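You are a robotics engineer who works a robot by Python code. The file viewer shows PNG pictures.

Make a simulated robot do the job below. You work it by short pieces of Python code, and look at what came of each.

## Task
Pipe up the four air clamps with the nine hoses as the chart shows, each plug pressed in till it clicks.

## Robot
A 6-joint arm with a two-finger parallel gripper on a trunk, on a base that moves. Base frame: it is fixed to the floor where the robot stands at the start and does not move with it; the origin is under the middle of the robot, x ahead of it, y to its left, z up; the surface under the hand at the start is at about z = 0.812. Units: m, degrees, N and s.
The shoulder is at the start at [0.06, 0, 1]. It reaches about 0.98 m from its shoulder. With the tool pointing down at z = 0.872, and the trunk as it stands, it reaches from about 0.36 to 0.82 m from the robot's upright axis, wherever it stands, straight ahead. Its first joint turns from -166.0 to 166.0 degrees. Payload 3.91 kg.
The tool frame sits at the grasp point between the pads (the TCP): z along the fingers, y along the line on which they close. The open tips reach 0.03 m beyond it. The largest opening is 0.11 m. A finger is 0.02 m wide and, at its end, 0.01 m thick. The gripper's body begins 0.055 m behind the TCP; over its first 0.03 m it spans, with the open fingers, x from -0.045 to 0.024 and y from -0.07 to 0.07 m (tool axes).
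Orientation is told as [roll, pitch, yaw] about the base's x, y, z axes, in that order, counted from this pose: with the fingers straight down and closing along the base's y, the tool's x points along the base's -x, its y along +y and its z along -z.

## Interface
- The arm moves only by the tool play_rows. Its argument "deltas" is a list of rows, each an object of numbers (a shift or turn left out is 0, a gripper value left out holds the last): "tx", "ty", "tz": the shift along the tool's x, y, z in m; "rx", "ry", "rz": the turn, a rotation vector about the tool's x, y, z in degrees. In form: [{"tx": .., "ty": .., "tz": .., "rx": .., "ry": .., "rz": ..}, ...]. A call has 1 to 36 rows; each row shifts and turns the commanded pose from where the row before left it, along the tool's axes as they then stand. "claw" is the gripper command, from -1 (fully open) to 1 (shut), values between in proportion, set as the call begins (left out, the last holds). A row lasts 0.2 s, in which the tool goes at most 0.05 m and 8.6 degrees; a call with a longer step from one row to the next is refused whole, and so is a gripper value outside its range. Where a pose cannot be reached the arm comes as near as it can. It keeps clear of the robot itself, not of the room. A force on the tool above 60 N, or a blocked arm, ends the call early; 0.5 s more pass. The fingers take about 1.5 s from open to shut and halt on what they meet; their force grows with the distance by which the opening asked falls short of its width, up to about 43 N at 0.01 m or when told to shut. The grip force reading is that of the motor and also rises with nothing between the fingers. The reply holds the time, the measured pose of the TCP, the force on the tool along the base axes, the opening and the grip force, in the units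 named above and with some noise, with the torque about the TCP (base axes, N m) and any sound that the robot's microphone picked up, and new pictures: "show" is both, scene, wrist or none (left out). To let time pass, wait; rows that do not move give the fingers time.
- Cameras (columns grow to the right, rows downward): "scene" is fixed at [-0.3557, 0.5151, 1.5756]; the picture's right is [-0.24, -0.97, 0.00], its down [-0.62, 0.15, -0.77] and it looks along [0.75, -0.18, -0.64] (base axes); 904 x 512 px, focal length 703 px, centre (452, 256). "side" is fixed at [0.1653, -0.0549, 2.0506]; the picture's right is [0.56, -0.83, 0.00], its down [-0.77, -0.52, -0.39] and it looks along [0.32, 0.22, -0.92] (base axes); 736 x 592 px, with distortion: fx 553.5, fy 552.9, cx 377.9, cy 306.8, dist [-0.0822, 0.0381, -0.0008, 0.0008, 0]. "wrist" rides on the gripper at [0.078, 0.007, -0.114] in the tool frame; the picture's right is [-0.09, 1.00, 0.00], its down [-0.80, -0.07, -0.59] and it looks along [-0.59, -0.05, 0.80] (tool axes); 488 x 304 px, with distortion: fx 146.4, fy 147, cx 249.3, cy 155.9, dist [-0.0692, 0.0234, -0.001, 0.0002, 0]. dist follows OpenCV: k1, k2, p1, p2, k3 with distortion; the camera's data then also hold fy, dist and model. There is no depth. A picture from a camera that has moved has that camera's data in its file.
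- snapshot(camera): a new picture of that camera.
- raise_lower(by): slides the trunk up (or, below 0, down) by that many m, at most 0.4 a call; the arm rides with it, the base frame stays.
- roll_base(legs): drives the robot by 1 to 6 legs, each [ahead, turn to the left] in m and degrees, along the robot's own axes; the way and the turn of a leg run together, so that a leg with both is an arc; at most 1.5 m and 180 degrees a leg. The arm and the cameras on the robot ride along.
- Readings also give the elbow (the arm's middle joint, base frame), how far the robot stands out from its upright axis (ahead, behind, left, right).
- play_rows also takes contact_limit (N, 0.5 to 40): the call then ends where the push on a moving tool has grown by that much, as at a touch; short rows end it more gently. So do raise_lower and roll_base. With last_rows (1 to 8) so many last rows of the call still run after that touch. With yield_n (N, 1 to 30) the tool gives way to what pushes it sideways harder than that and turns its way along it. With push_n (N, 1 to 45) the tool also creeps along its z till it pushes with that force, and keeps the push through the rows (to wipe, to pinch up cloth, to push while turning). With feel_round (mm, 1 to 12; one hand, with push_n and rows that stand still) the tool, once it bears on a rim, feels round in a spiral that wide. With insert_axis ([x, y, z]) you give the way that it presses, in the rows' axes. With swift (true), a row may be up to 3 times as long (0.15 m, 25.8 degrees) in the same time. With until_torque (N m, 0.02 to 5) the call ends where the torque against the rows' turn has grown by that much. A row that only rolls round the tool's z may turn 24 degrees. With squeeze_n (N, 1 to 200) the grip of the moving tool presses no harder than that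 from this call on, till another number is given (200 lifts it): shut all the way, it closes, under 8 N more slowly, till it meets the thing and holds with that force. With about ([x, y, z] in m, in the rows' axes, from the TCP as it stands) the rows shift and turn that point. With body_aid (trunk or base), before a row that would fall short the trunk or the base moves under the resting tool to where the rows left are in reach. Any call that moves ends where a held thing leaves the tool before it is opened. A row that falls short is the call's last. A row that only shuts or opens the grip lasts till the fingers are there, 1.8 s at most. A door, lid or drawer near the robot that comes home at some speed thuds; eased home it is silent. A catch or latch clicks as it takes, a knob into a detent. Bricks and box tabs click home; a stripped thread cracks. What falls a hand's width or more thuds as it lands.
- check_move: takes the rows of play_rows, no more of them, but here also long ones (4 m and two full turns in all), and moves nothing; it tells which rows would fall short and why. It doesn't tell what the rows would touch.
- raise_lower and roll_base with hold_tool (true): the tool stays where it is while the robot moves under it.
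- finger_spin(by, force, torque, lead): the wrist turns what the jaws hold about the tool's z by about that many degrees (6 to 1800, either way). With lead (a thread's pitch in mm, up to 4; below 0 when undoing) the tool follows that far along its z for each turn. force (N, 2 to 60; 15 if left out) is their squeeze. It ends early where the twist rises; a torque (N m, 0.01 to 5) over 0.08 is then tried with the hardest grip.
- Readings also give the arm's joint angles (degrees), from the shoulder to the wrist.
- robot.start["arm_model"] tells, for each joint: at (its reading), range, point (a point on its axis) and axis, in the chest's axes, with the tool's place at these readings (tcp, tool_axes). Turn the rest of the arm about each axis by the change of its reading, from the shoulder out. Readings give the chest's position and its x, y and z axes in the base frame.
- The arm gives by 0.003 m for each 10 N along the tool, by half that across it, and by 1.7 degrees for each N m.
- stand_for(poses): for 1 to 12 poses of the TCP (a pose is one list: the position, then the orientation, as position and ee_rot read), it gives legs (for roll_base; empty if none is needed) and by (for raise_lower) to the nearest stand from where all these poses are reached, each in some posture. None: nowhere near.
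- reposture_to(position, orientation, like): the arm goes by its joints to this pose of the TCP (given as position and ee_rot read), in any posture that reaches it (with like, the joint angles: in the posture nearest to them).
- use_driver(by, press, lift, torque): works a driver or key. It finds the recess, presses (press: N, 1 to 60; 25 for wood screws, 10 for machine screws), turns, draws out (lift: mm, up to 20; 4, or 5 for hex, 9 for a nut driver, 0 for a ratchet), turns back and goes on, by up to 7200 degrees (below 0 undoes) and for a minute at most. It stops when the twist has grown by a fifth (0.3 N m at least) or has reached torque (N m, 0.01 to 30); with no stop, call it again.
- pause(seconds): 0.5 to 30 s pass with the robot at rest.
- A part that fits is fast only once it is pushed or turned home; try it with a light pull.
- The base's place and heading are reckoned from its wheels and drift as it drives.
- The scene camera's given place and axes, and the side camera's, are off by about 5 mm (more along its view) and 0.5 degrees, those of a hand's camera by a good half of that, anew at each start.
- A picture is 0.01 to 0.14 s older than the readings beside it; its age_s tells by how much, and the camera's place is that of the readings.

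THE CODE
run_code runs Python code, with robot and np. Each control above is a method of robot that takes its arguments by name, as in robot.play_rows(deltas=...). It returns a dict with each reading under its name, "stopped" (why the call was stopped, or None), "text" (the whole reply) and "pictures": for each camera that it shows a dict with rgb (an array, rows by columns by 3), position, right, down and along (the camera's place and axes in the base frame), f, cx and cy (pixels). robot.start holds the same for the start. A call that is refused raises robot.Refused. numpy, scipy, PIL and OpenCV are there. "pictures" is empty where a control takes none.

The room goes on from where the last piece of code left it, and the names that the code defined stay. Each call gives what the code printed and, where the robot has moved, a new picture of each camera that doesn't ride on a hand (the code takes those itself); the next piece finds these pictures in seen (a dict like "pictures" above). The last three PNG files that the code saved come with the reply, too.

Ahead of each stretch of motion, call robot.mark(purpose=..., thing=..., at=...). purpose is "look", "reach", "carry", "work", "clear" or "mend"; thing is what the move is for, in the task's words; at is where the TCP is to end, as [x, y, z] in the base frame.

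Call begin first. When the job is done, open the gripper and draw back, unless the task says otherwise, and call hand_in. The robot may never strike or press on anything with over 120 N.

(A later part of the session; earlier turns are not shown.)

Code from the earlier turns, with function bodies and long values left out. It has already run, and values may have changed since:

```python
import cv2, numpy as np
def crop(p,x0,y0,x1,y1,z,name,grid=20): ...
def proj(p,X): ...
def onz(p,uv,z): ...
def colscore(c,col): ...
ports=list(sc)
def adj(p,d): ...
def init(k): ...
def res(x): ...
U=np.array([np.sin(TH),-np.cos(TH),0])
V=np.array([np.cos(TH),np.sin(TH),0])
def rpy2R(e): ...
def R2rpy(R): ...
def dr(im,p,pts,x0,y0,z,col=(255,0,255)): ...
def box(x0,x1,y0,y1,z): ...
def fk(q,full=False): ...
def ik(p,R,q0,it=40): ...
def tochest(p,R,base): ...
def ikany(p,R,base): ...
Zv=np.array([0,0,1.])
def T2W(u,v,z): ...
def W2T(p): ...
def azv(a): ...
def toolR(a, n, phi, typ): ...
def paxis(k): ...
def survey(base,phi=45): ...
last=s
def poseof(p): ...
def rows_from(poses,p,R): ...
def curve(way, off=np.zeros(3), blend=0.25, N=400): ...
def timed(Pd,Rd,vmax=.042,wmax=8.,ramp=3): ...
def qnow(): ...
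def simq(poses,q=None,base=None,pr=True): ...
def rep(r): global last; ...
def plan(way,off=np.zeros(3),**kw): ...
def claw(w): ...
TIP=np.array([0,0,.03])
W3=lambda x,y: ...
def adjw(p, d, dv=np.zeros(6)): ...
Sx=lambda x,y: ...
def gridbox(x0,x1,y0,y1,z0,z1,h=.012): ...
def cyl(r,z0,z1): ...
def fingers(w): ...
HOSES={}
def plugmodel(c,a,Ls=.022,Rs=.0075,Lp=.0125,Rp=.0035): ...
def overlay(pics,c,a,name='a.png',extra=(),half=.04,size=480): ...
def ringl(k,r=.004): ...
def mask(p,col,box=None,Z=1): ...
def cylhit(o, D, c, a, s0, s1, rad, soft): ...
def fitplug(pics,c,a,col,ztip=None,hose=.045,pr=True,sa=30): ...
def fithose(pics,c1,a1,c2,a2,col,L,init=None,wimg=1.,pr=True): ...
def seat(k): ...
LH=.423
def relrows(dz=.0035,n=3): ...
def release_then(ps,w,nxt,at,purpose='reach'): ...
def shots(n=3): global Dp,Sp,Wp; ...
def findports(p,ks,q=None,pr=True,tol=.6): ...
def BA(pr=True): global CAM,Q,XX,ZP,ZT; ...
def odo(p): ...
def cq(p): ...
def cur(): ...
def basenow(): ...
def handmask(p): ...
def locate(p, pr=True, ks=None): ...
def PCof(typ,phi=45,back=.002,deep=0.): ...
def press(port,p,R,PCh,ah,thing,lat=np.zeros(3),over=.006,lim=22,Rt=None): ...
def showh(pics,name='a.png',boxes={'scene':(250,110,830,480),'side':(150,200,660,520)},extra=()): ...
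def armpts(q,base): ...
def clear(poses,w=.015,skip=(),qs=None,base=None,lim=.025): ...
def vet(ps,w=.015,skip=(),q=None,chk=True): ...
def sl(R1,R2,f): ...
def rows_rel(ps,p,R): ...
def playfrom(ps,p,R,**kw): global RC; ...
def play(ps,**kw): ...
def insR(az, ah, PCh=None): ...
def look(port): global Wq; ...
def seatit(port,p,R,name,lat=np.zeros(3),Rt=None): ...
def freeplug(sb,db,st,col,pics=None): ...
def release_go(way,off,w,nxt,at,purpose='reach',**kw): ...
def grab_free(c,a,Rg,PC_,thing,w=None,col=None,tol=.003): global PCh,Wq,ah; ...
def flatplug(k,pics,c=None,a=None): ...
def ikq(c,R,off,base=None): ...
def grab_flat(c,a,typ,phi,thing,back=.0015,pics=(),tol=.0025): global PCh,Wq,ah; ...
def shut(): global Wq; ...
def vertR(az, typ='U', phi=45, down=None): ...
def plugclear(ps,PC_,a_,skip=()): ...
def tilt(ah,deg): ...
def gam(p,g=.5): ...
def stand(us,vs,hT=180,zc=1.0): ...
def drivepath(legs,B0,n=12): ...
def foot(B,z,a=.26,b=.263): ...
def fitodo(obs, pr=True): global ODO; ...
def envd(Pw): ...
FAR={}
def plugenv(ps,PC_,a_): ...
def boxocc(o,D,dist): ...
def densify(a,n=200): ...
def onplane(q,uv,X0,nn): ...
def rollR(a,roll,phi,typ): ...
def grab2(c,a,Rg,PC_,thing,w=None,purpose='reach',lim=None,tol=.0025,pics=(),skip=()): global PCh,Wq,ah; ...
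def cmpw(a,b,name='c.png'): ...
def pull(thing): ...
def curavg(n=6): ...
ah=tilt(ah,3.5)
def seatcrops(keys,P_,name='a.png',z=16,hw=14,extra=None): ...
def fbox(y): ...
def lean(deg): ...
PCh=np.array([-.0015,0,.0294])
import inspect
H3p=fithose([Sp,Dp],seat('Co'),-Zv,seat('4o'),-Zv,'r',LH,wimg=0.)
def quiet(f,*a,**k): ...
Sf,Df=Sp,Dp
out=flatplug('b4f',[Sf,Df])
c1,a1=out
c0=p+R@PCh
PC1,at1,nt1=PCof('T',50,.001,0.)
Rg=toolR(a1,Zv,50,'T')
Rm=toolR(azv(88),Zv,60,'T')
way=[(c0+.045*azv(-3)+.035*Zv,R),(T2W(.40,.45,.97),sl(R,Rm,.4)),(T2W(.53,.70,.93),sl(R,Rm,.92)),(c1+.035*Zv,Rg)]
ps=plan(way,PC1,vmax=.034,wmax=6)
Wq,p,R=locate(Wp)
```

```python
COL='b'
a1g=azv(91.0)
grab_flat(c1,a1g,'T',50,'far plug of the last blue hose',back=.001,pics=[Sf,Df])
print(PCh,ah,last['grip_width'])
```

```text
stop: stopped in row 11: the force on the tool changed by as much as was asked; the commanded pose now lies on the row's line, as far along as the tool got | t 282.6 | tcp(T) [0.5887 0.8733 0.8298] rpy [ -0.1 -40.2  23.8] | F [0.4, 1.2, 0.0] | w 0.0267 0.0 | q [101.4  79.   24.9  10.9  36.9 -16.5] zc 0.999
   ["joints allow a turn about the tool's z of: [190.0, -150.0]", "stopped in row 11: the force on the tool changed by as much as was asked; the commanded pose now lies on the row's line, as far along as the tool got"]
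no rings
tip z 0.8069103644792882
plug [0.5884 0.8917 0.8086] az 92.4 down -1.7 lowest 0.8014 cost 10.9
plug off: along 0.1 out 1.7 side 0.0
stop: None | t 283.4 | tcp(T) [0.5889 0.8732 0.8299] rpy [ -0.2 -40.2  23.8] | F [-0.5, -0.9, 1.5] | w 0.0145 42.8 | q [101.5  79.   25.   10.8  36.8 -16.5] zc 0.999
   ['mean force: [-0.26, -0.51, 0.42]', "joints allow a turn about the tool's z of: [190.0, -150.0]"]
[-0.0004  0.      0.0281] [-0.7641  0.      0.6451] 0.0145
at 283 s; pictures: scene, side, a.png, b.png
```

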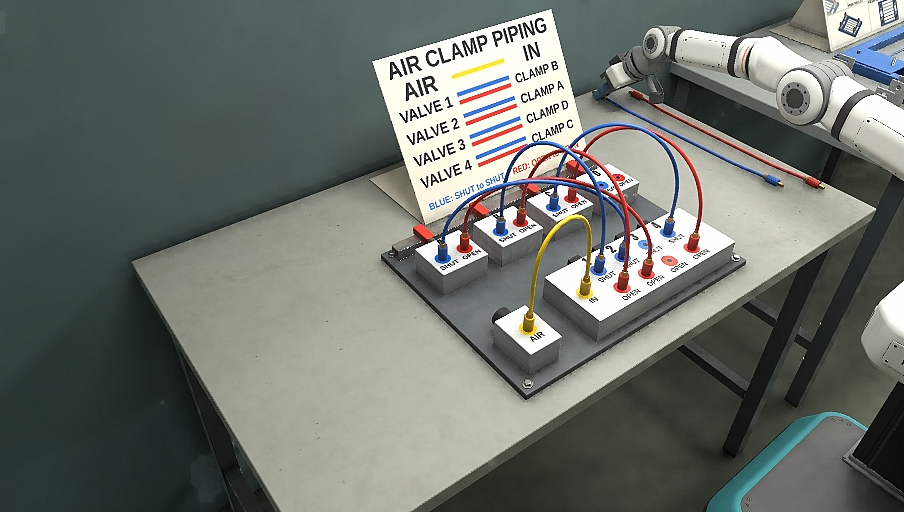

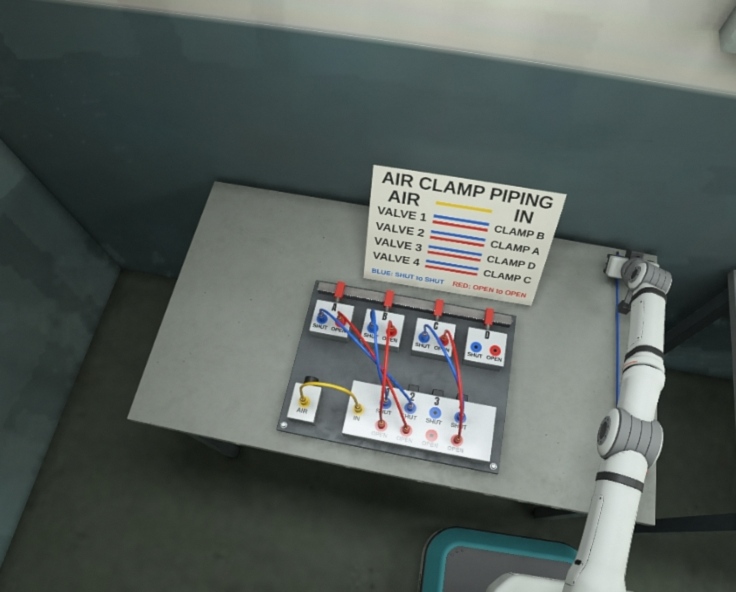

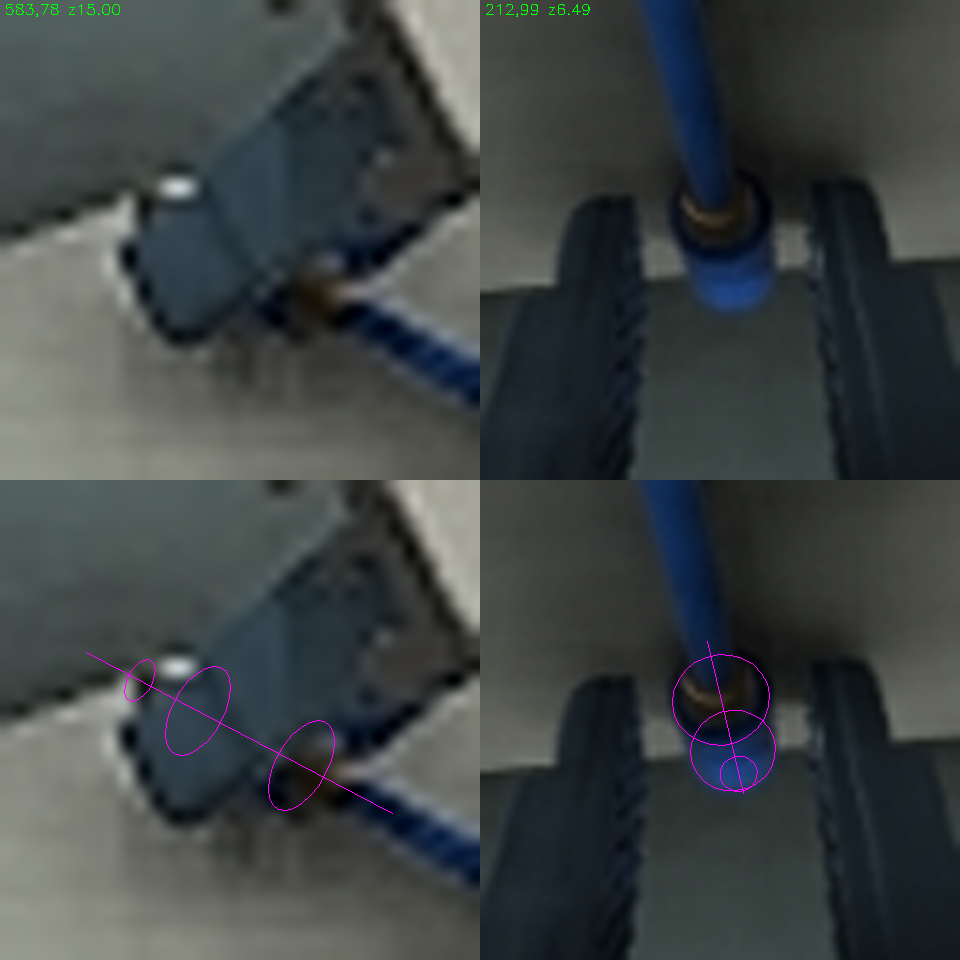

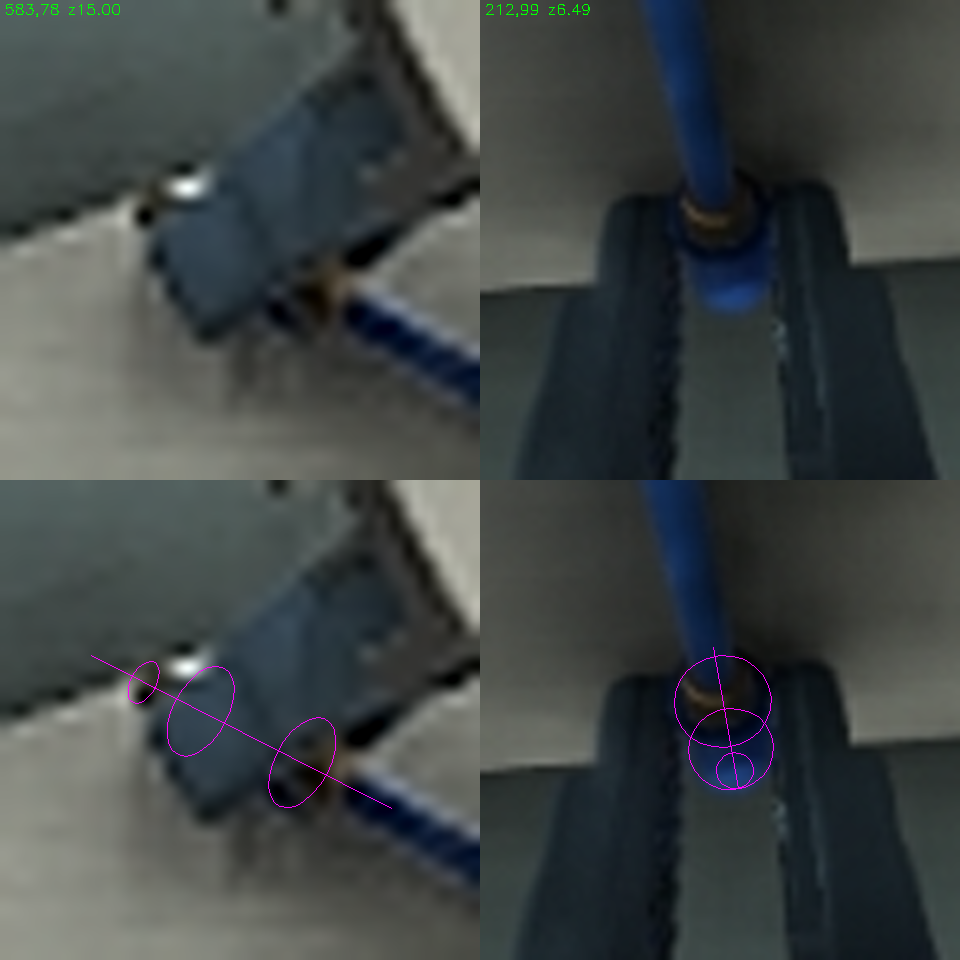

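```python
W0=Wp
def Rpd(az,d,phi=50,typ='T'):
    d=np.radians(d); a=azv(az)*np.cos(d)-Zv*np.sin(d); n=azv(az)*np.sin(d)+Zv*np.cos(d)
    return toolR(a,n,phi,typ)
p,R=cur(); c0=p+R@PCh
S=seat('Ds'); Ri=insR(30,ah)
way=[(c0+.075*Zv-.015*V-.008*U,R),(T2W(.535,.79,.985),Rpd(92,4)),(T2W(.46,.695,1.03),Rpd(84,26)),(T2W(.375,.62,1.02),Rpd(60,58)),(S+.075*Zv+.03*U+.008*V,sl(Rpd(60,58),Ri,.92)),(S+.024*Zv,Ri)]
ps=plan(way,PCh,vmax=.028,wmax=6)
r=vet(ps,w=.015)
plugclear(ps,PCh,ah); plugenv(ps,PCh,ah)
N=T2W(.60,.43,.808)
for (pp,RR) in ps:
    c=pp+RR@PCh; a=RR@ah
    print(np.round(W2T(c),3), 'down',round(float(np.degrees(np.arcsin(-a[2])))), 'hd',round(float(np.linalg.norm((c-N)[:2])),3),'3d',round(float(np.linalg.norm(c-N)),3))
```

```text
n 30 q end [87. 53. 69. 44. 86. 50.] min [ 87.  40.  28.  -1.  34. -17.] max [101.  77.  69.  44. 100.  51.] step [2. 5. 6. 5. 7. 5.] margin 15 err 0.0
clear {'fing': (0.006, 'table', 0)} hoses {}
every row is in reach
  plug to room 0.026 D row 27 | chart [np.float64(0.148), np.float64(0.137), np.float64(0.13), np.float64(0.127), np.float64(0.13), np.float64(0.134), np.float64(0.138), np.float64(0.142), np.float64(0.147), np.float64(0.154)]
[0.588 0.89  0.815] down 0 hd 0.461 3d 0.461
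[0.586 0.887 0.83 ] down 0 hd 0.457 3d 0.458
[0.583 0.882 0.854] down 0 hd 0.452 3d 0.454
[0.579 0.873 0.88 ] down 0 hd 0.443 3d 0.449
[0.571 0.859 0.903] down 1 hd 0.43 3d 0.44
[0.563 0.843 0.923] down 2 hd 0.414 3d 0.43
[0.554 0.826 0.943] down 2 hd 0.398 3d 0.421
[0.544 0.808 0.963] down 4 hd 0.383 3d 0.413
[0.533 0.79  0.98 ] down 5 hd 0.366 3d 0.405
[0.519 0.77  0.993] down 9 hd 0.35 3d 0.396
[0.503 0.749 1.004] down 14 hd 0.334 3d 0.387
[0.486 0.728 1.014] down 18 hd 0.319 3d 0.38
[0.469 0.707 1.023] down 24 hd 0.307 3d 0.375
[0.453 0.69  1.028] down 29 hd 0.298 3d 0.371
[0.44  0.677 1.028] down 34 hd 0.295 3d 0.367
[0.427 0.666 1.026] down 38 hd 0.293 3d 0.365
[0.415 0.655 1.025] down 43 hd 0.291 3d 0.363
[0.402 0.644 1.023] down 48 hd 0.291 3d 0.362
[0.389 0.633 1.021] down 53 hd 0.292 3d 0.362
[0.376 0.623 1.018] down 57 hd 0.295 3d 0.362
[0.363 0.615 1.009] down 62 hd 0.301 3d 0.362
[0.349 0.608 0.998] down 66 hd 0.307 3d 0.362
[0.336 0.602 0.987] down 71 hd 0.315 3d 0.362
[0.323 0.596 0.976] down 75 hd 0.323 3d 0.364
[0.309 0.59  0.964] down 79 hd 0.332 3d 0.367
[0.295 0.583 0.952] down 84 hd 0.342 3d 0.37
[0.278 0.577 0.931] down 87 hd 0.354 3d 0.375
[0.265 0.573 0.911] down 89 hd 0.364 3d 0.378
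[0.257 0.571 0.898] down 90 hd 0.371 3d 0.381
[0.254 0.57  0.892] down 90 hd 0.373 3d 0.383
at 283 s; pictures: scene, side
```

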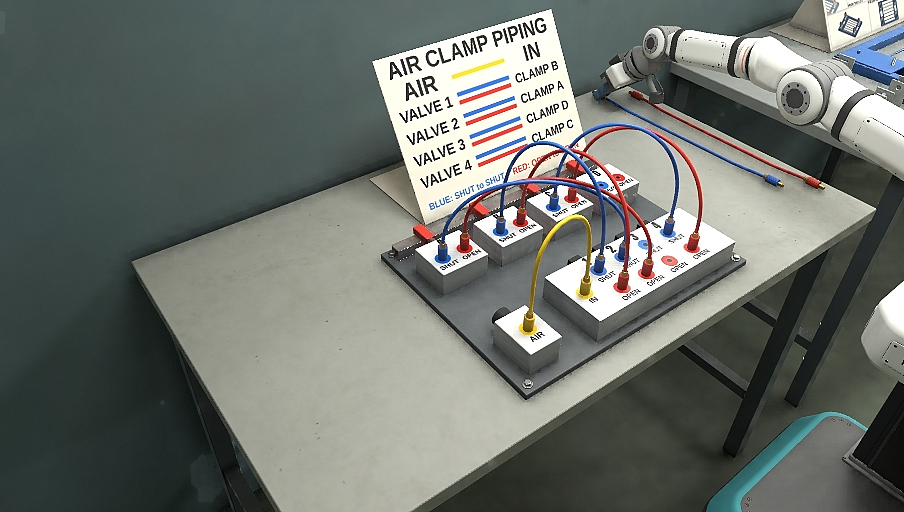

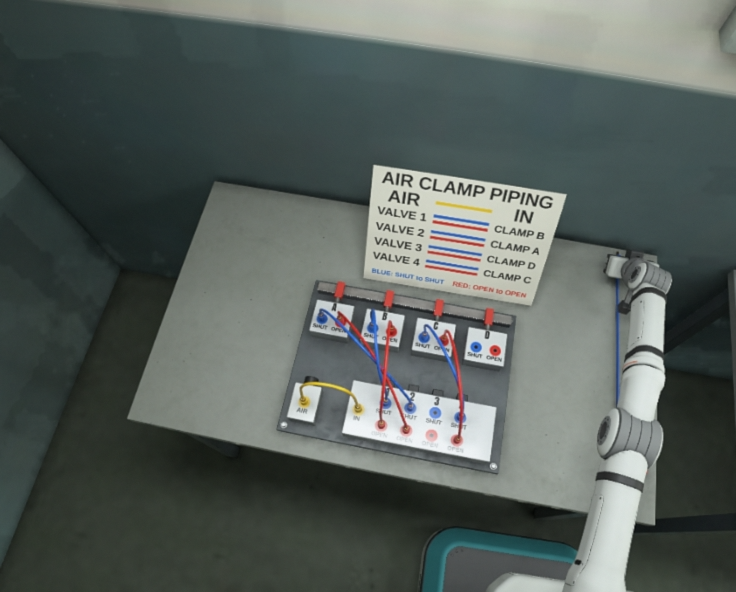

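```python
robot.mark(purpose='carry',thing='blue hose to clamp D SHUT',at=[float(x) for x in ps[-1][0]])
play(ps)
p,R=look('Ds')
cmpw(W0,Wp)
```

```text
stop: None | t 289.9 | tcp(T) [0.2707 0.5792 0.9094] rpy [ -0.1  49.9 -37.2] | F [-0.4, -0.1, -0.7] | w 0.0145 43.3 | q [87.  53.8 68.3 44.2 85.9 50.6] zc 0.9991
   ["joints allow a turn about the tool's z of: [120.0, -220.0]"]
no rings
plug-seat [-0.0015 -0.0014  0.0228] axis [ 0.0004 -0.0021 -1.    ]
at 291 s; pictures: scene, side, a.png, b.png, c.png
```

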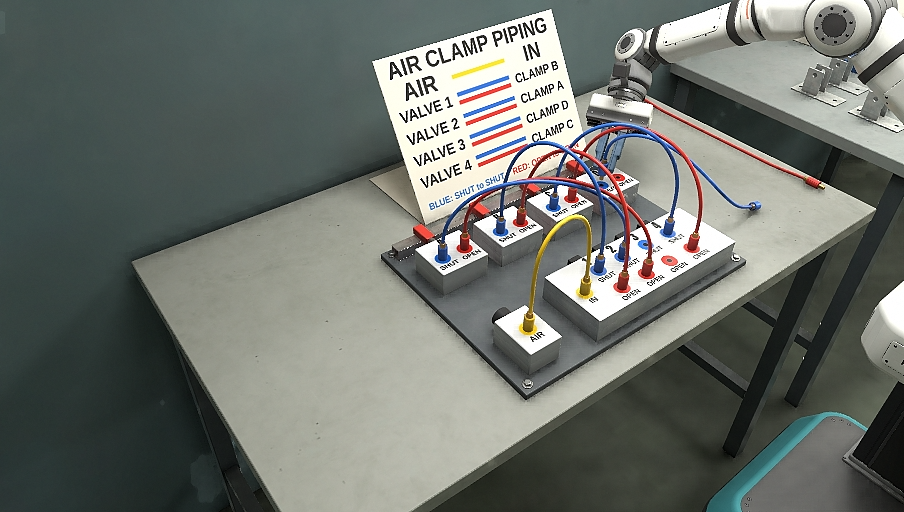

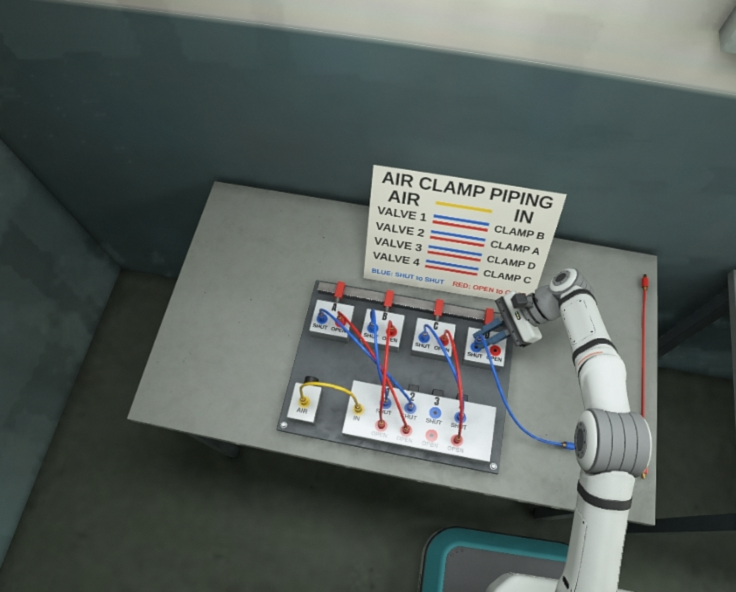

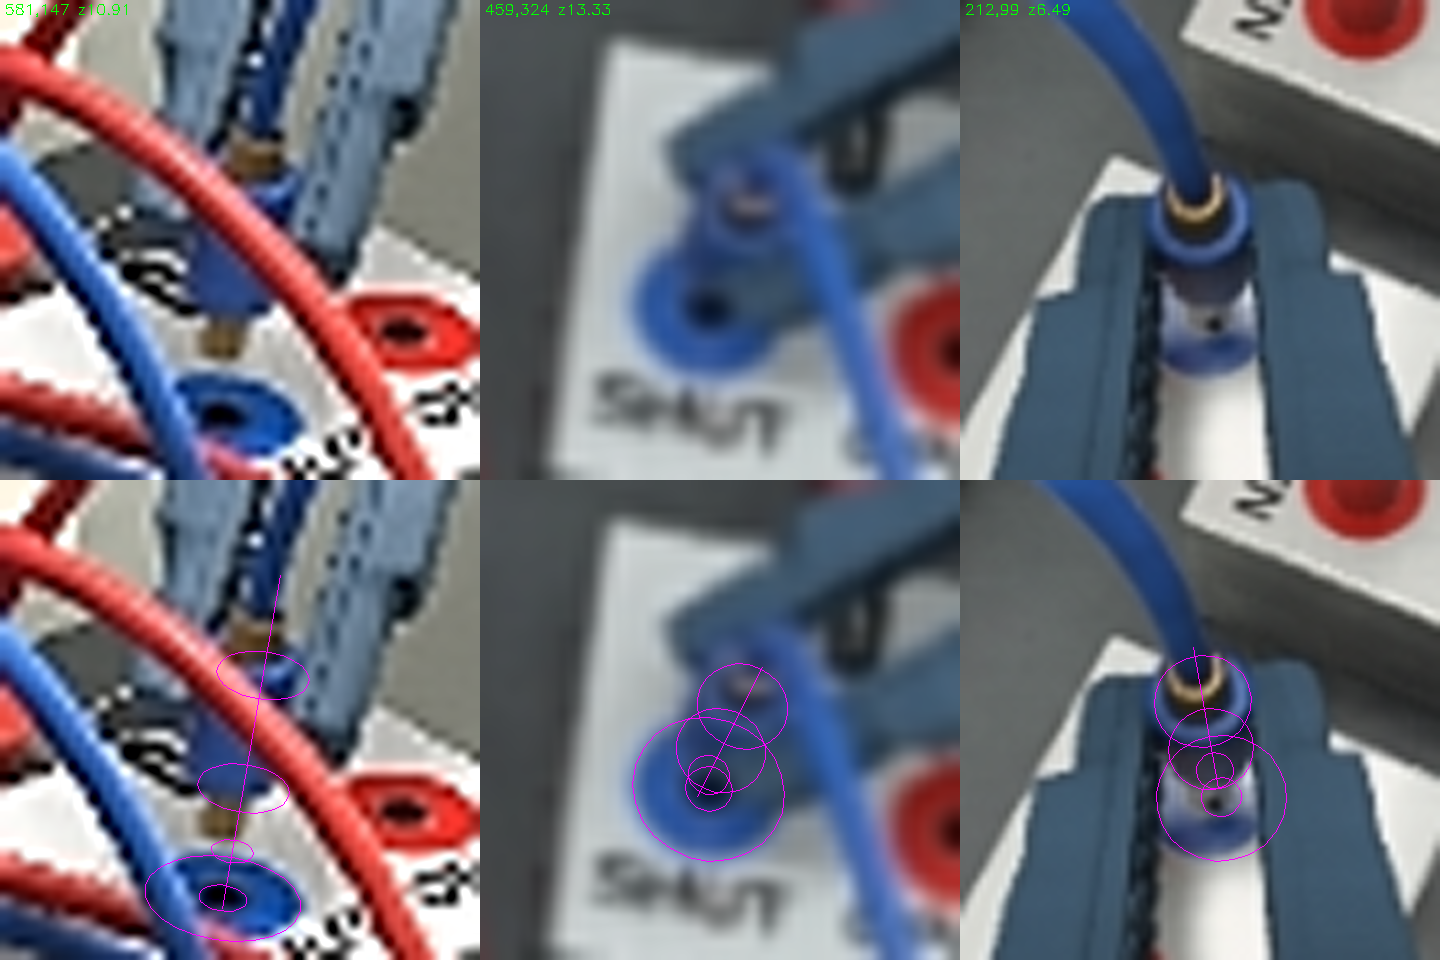

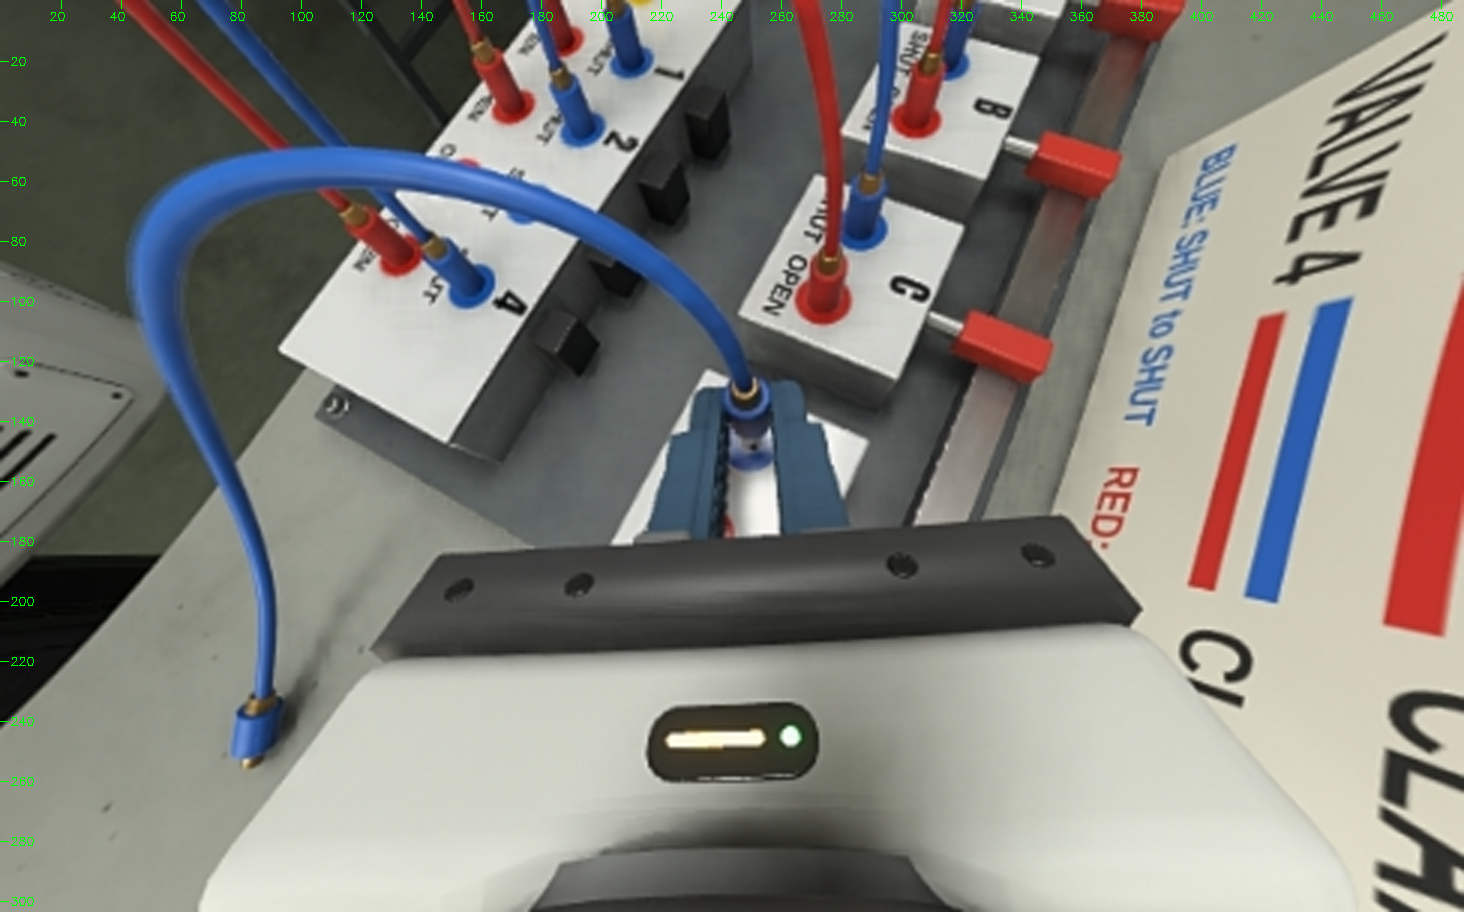

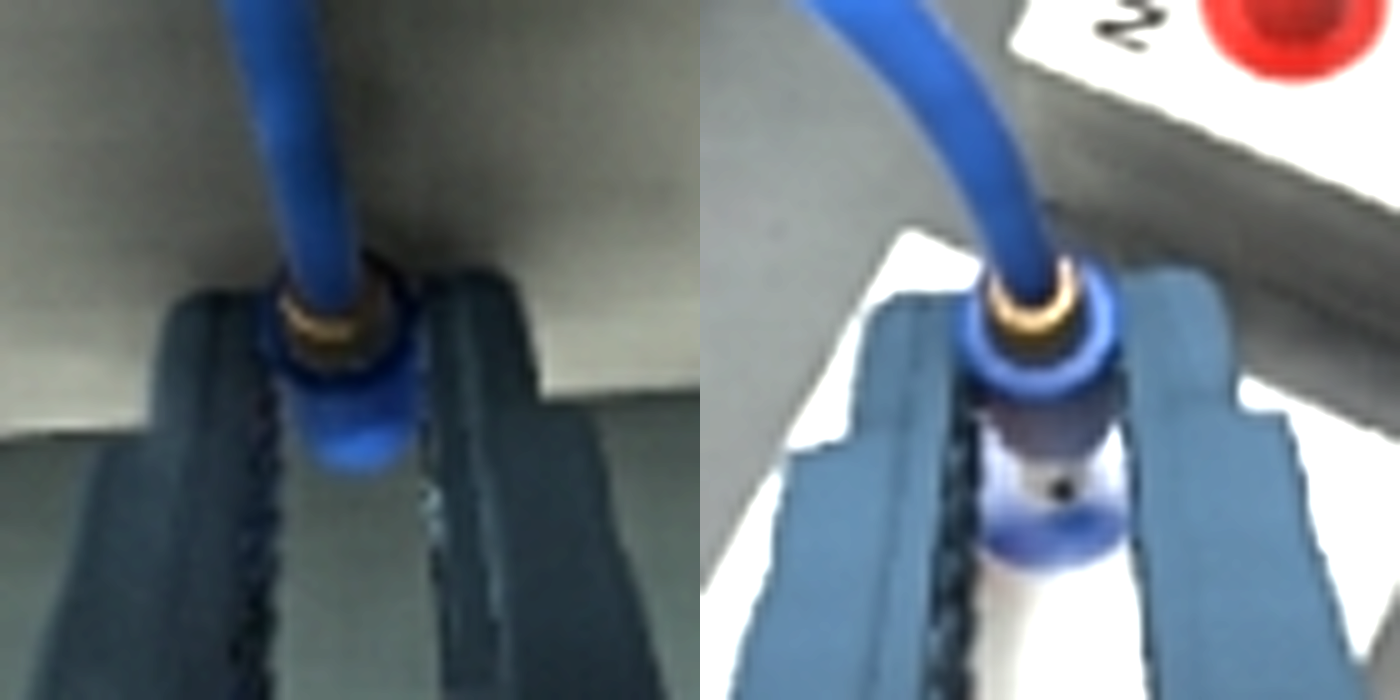

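```python
crop(Sp,590,155,620,192,28,'a.png',5)
crop(Wp,232,120,268,162,26,'b.png',5)
crop(Dp,464,328,492,356,32,'c.png',5)
print('scene cam T',W2T(cq(Sp)['position']) if isinstance(cq(Sp),dict) else type(cq(Sp)))
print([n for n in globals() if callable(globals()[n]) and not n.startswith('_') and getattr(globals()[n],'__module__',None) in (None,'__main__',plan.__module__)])
```

```text
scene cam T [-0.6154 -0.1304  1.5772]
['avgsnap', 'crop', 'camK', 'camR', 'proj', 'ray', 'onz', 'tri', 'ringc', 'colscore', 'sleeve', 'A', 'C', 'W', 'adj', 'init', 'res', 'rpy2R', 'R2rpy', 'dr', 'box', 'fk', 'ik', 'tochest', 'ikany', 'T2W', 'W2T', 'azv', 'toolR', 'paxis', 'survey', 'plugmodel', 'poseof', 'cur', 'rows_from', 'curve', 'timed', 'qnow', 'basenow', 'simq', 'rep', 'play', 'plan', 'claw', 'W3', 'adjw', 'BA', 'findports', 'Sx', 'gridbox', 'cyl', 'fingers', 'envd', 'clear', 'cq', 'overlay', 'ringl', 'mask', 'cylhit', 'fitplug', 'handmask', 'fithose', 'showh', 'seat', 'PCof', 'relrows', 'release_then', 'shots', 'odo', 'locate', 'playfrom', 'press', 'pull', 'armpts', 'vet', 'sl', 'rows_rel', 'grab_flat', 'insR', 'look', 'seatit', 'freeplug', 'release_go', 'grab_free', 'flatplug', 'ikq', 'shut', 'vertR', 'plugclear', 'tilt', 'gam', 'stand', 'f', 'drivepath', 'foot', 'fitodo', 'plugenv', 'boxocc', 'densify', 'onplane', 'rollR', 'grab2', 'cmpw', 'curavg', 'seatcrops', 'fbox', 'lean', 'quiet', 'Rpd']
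at 291 s; pictures: a.png, b.png, c.png
```

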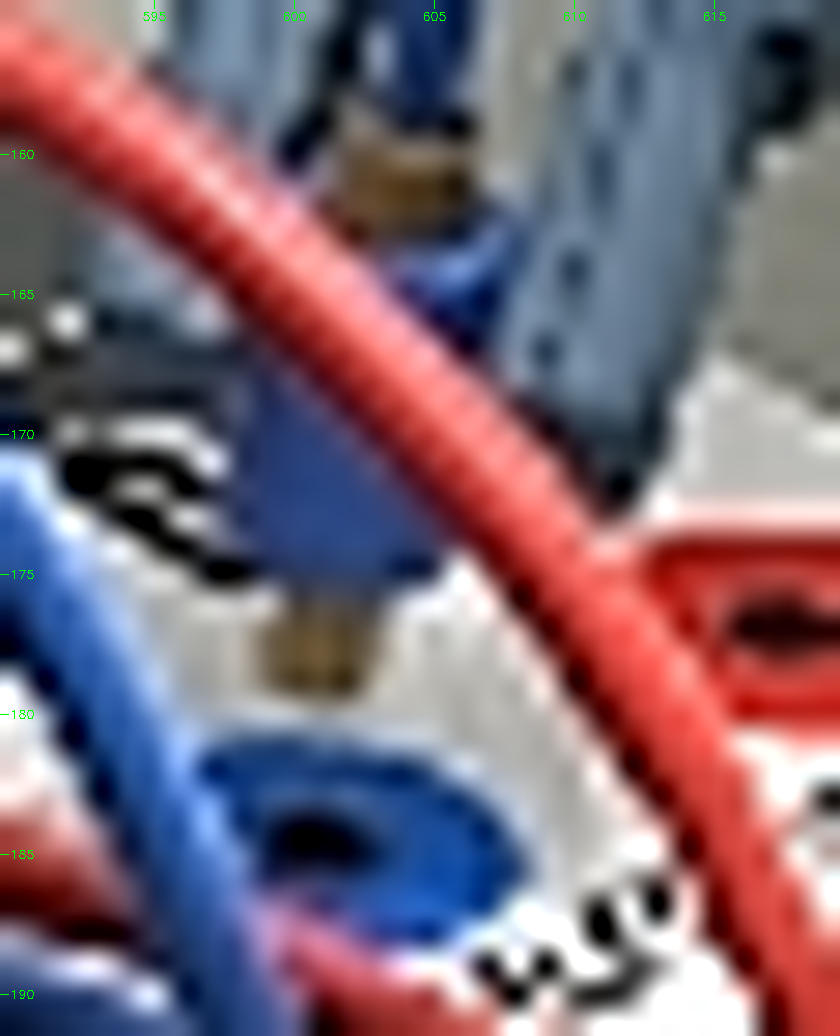

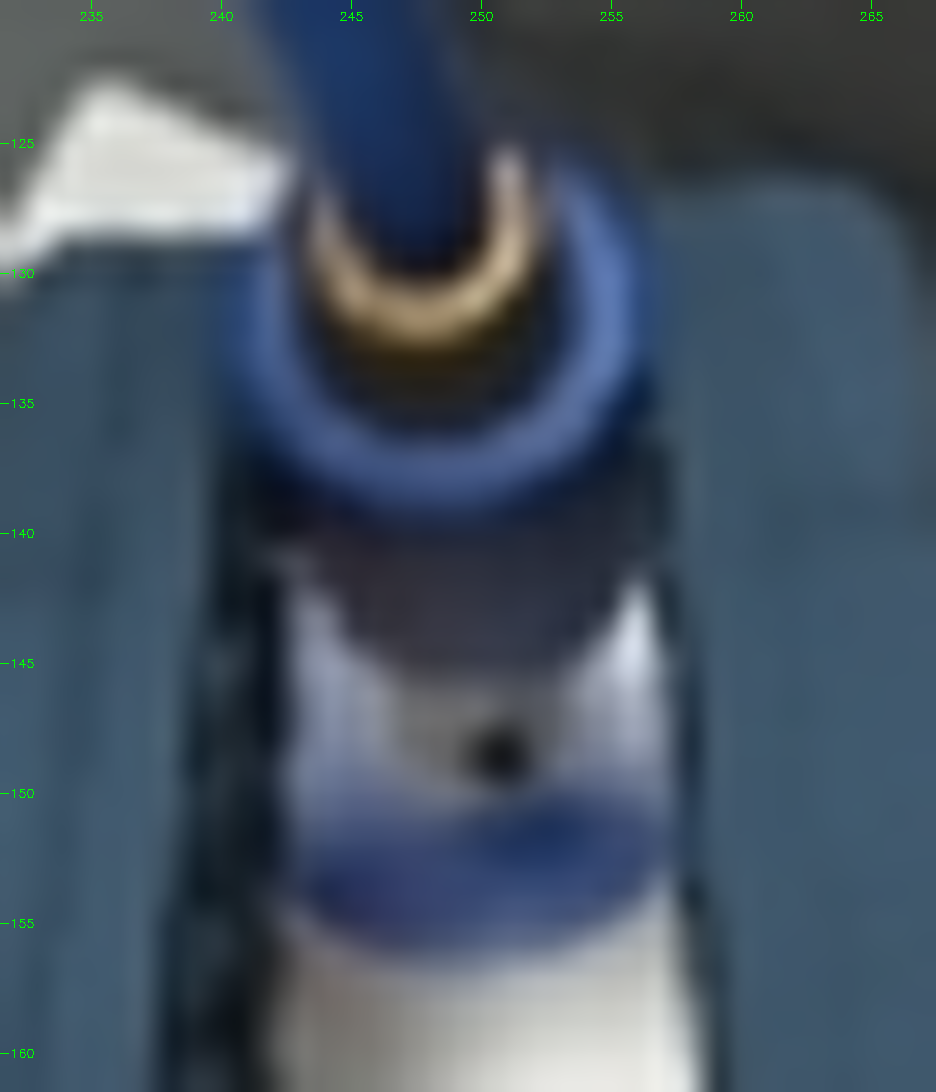

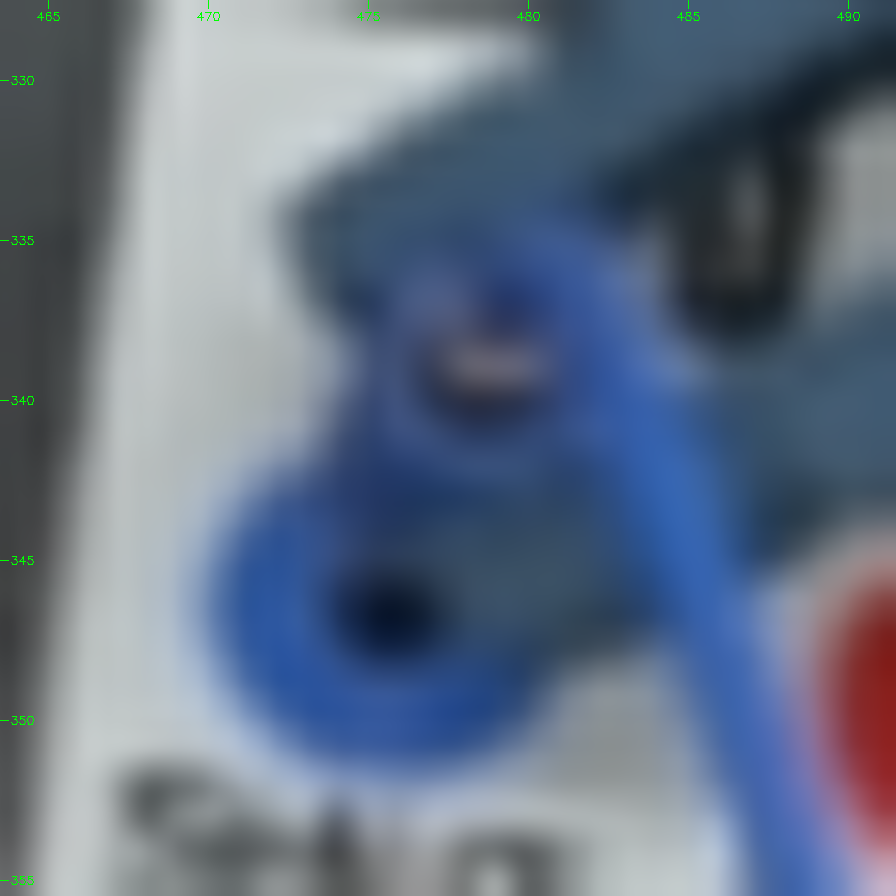

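```python
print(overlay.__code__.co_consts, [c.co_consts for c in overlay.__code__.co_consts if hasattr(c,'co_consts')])
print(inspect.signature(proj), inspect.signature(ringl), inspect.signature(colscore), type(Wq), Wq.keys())
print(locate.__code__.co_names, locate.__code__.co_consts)
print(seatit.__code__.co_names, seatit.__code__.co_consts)
print(ports.keys() if isinstance(ports,dict) else type(ports))
S=seat('Ds'); hole=S-.0115*Zv
print(proj(cq(Sp),hole),proj(cq(Dp),hole),proj(Wq,hole))
c=p+R@PCh; a=R@ah
print('top',proj(cq(Sp),c-.0115*a),proj(cq(Dp),c-.0115*a),proj(Wq,c-.0115*a))
print(TIP)
```

```text
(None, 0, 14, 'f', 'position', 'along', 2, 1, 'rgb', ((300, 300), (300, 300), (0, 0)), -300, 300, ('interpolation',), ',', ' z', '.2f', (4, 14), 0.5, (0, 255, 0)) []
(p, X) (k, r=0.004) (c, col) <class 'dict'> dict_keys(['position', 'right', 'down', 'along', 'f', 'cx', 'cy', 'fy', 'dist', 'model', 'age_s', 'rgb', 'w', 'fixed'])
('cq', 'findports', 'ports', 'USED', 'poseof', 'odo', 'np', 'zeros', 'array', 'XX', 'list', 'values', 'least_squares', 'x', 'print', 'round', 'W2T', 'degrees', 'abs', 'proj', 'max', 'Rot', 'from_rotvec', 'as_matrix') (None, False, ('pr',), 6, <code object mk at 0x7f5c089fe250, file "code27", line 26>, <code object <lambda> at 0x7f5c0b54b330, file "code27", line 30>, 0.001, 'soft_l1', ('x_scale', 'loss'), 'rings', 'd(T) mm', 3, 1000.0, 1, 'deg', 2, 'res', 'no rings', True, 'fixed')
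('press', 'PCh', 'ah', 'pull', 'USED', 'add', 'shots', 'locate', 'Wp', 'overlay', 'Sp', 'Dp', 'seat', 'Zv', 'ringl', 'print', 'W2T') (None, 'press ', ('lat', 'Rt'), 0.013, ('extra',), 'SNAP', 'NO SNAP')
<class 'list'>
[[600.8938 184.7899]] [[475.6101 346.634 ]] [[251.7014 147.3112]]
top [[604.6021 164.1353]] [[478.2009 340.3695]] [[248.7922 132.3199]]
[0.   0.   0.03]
at 291 s; pictures: none, as the robot has not moved
```

```python
from scipy.ndimage import map_coordinates
from scipy.optimize import least_squares
def ringedges(Wq,keys,r=.013,dbg=None):
    img=Wq['rgb'].astype(float); obs=[]
    for k in keys:
        h=seat(k)-.0115*Zv
        col='y' if k in('IN','AIR') else ('b' if k[1]=='s' else 'r')
        # direction to camera: the plug hides the far side
        tc=Wq['position']-h; tc[2]=0; tc/=np.linalg.norm(tc)
        a0=np.arctan2(tc[1],tc[0])
        for da in np.radians(np.arange(-110,111,10)):
            e=np.array([np.cos(a0+da),np.sin(a0+da),0])
            rr=np.linspace(r-.004,r+.004,41)
            uv=proj(Wq,h+rr[:,None]*e)
            if uv.min()<2 or uv[:,0].max()>485 or uv[:,1].max()>301: continue
            c=np.stack([map_coordinates(img[...,i],[uv[:,1],uv[:,0]],order=1) for i in range(3)],1)
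            s=c[:,1]   # green: dark on ring, bright on the white face
            lo,hi=s[:8].mean(),s[-6:].mean()
            inner=c[:8].mean(0); outer=c[-6:].mean(0)
            if hi-lo<70 or outer.max()-outer.min()>35: continue
            if col=='r' and inner[0]-inner[1]<50: continue
            if col=='b' and inner[2]-inner[0]<50: continue
            m=(lo+hi)/2; i=np.argmax(s>m)
            if i==0: continue
            f=(m-s[i-1])/(s[i]-s[i-1]); u=uv[i-1]+f*(uv[i]-uv[i-1])
            obs.append((k,h,u))
    return obs
def ringfit(Wq,keys,pr=True):
    W_=dict(Wq); d=np.zeros(3)
    for it in range(3):
        W_=dict(Wq); W_['position']=Wq['position']+d
        obs=ringedges(W_,keys)
        def rs(x):
            W2=dict(Wq); W2['position']=Wq['position']+x[:3]
            out=[]
            for k,h,u in obs:
                q=onz(W2,u,h[2]); q=np.asarray(q).reshape(-1)[:3]
                out.append((np.linalg.norm(q-h)-x[3])*1e3)
            return np.r_[out,x[:3]*1e3*.15,(x[3]-.013)*1e3*1.]
        s=least_squares(rs,np.r_[d,.013],x_scale=.001,loss='soft_l1',f_scale=.4); d=s.x[:3]
    from collections import Counter
    if pr: print('edges',dict(Counter(o[0] for o in obs)),'d(T) mm',np.round([d@U*1e3,d@V*1e3,d[2]*1e3],1),'r',round(s.x[3]*1e3,2),'rms',round(float(np.sqrt(np.mean(s.fun[:-4]**2))),2))
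    return d
Wq,p,R=locate(Wp)
d=ringfit(Wq,['Co','Cs','Bo','4s','4o','2s','2o','1s','Ds'])
W_=dict(Wq); W_['position']=Wq['position']+d
c=p+d+R@PCh; a=R@ah
print('plug-seat',np.round([(c-S)@U,(c-S)@V,(c-S)[2]],4))
print('hole',proj(W_,hole),'top',proj(cq(Sp),c-.0115*a),proj(cq(Dp),c-.0115*a))
overlay([Sp,Dp,W_],c,a,'a.png',extra=[ringl('Ds'),ringl('Ds',.013)])
```

```text
no rings
edges {'Co': 21, 'Cs': 13, 'Bo': 17, '4s': 23, '4o': 14, '2s': 20, '2o': 23, '1s': 21, 'Ds': 5} d(T) mm [-1.2  2.9 -0.3] r 12.91 rms 0.29
plug-seat [-0.0027  0.0014  0.0225]
hole [[249.2902 147.093 ]] top [[602.9558 163.7728]] [[477.8225 339.108 ]]
at 291 s; pictures: a.png
```

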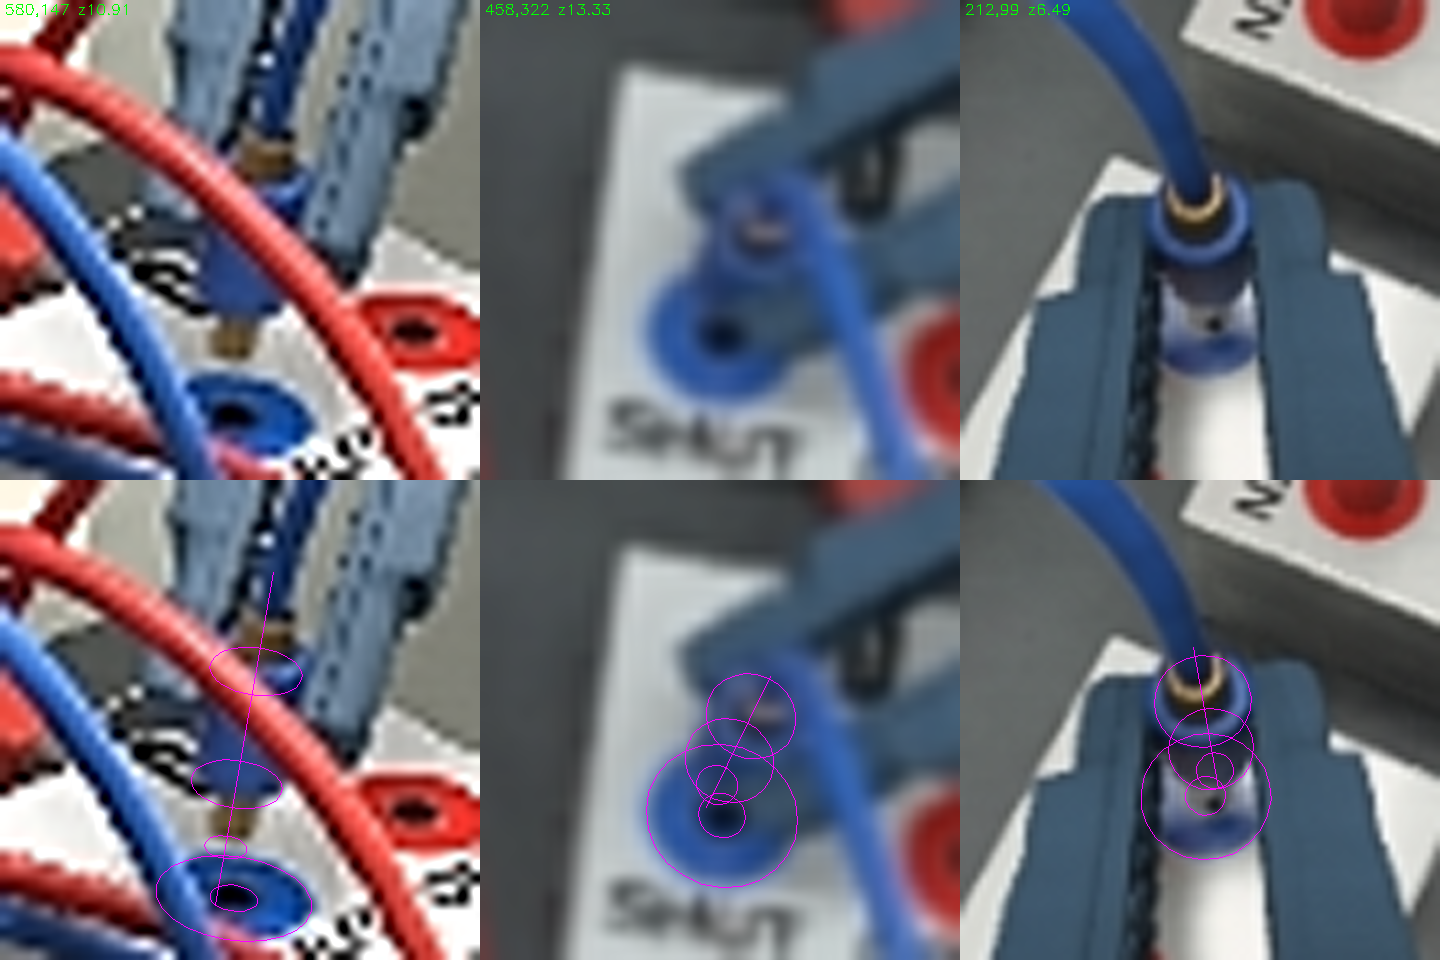

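```python
def rs(x):
    dd=x[0]*U+x[1]*V+x[2]*Zv
    W2=dict(Wq); W2['position']=Wq['position']+dd
    nt_=np.cross([0,1,0],ah)
    c=p+dd+R@(PCh+x[3]*ah+x[4]*nt_); a=R@ah; top=c-.0115*a
    return np.r_[(proj(W2,hole)[0]-[249.9,147.1])/.5,(proj(W2,top)[0]-[248.4,131.4])/.5,(proj(cq(Sp),top)[0]-[603.9,162.7])/.5,(proj(cq(Dp),top)[0]-[478.6,338.9])/.5,(dd-d)/.001,x[3]/.003,x[4]/.0015]
s=least_squares(rs,np.zeros(5),x_scale=.001); print(np.round(s.x*1e3,1),np.round(s.fun,1))
dd=s.x[0]*U+s.x[1]*V+s.x[2]*Zv
PCn=PCh+s.x[3]*ah+s.x[4]*np.cross([0,1,0],ah)
W_=dict(Wq); W_['position']=Wq['position']+dd
c=p+dd+R@PCn; print(PCn,np.round([(c-S)@U,(c-S)@V,(c-S)[2]],4))
overlay([Sp,Dp,W_],c,R@ah,'a.png',extra=[ringl('Ds'),ringl('Ds',.013)])
```

```text
[-0.6  2.3 -0.2 -2.4 -0.1] [-0.  -0.3  0.5  0.2 -0.5 -0.2 -0.6  0.2 -0.3 -0.7  0.1 -0.8 -0.1]
[0.0013 0.     0.0264] [-0.002   0.0009  0.025 ]
at 291 s; pictures: a.png
```

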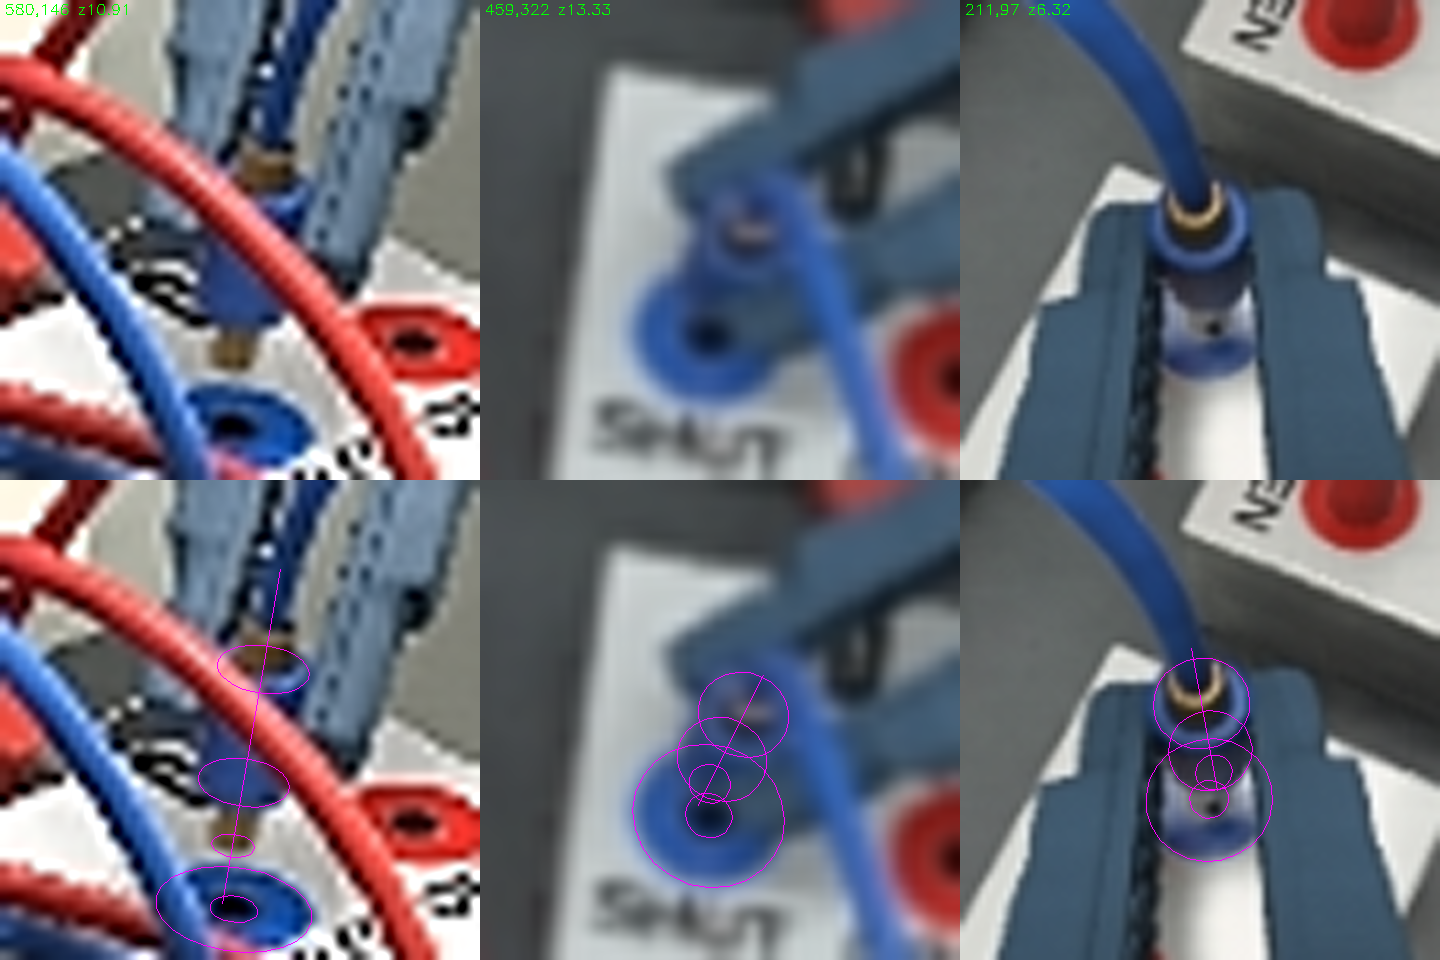

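```python
PCh=PCn
seatit('Ds',p+dd,R,'blue hose to clamp D SHUT')
```

```text
stop: None | t 292.4 | tcp(T) [0.2747 0.5795 0.883 ] rpy [  0.1  50.5 -36.9] | F [-3.6, 1.8, 12.9] | w 0.0145 43.4 | q [87.3 56.  68.5 44.7 84.9 48.5] zc 0.9996
   ["joints allow a turn about the tool's z of: [120.0, -220.0]", 'heard: snap']
still to go mm -1.2 torque [0.21, 0.27, 0.04]
stop: None | t 293.8 | tcp(T) [0.2727 0.5799 0.885 ] rpy [ -0.2  49.3 -37.2] | F [-0.5, -0.3, -10.9] | w 0.0145 43.4 | q [87.1 55.2 69.3 43.9 84.  48.8] zc 0.999
   ['mean force: [-0.34, -0.52, -9.54]', "joints allow a turn about the tool's z of: [120.0, -220.0]"]
no rings
SNAP [-0.     -0.0009  0.0018]
at 295 s; pictures: scene, side, a.png
```

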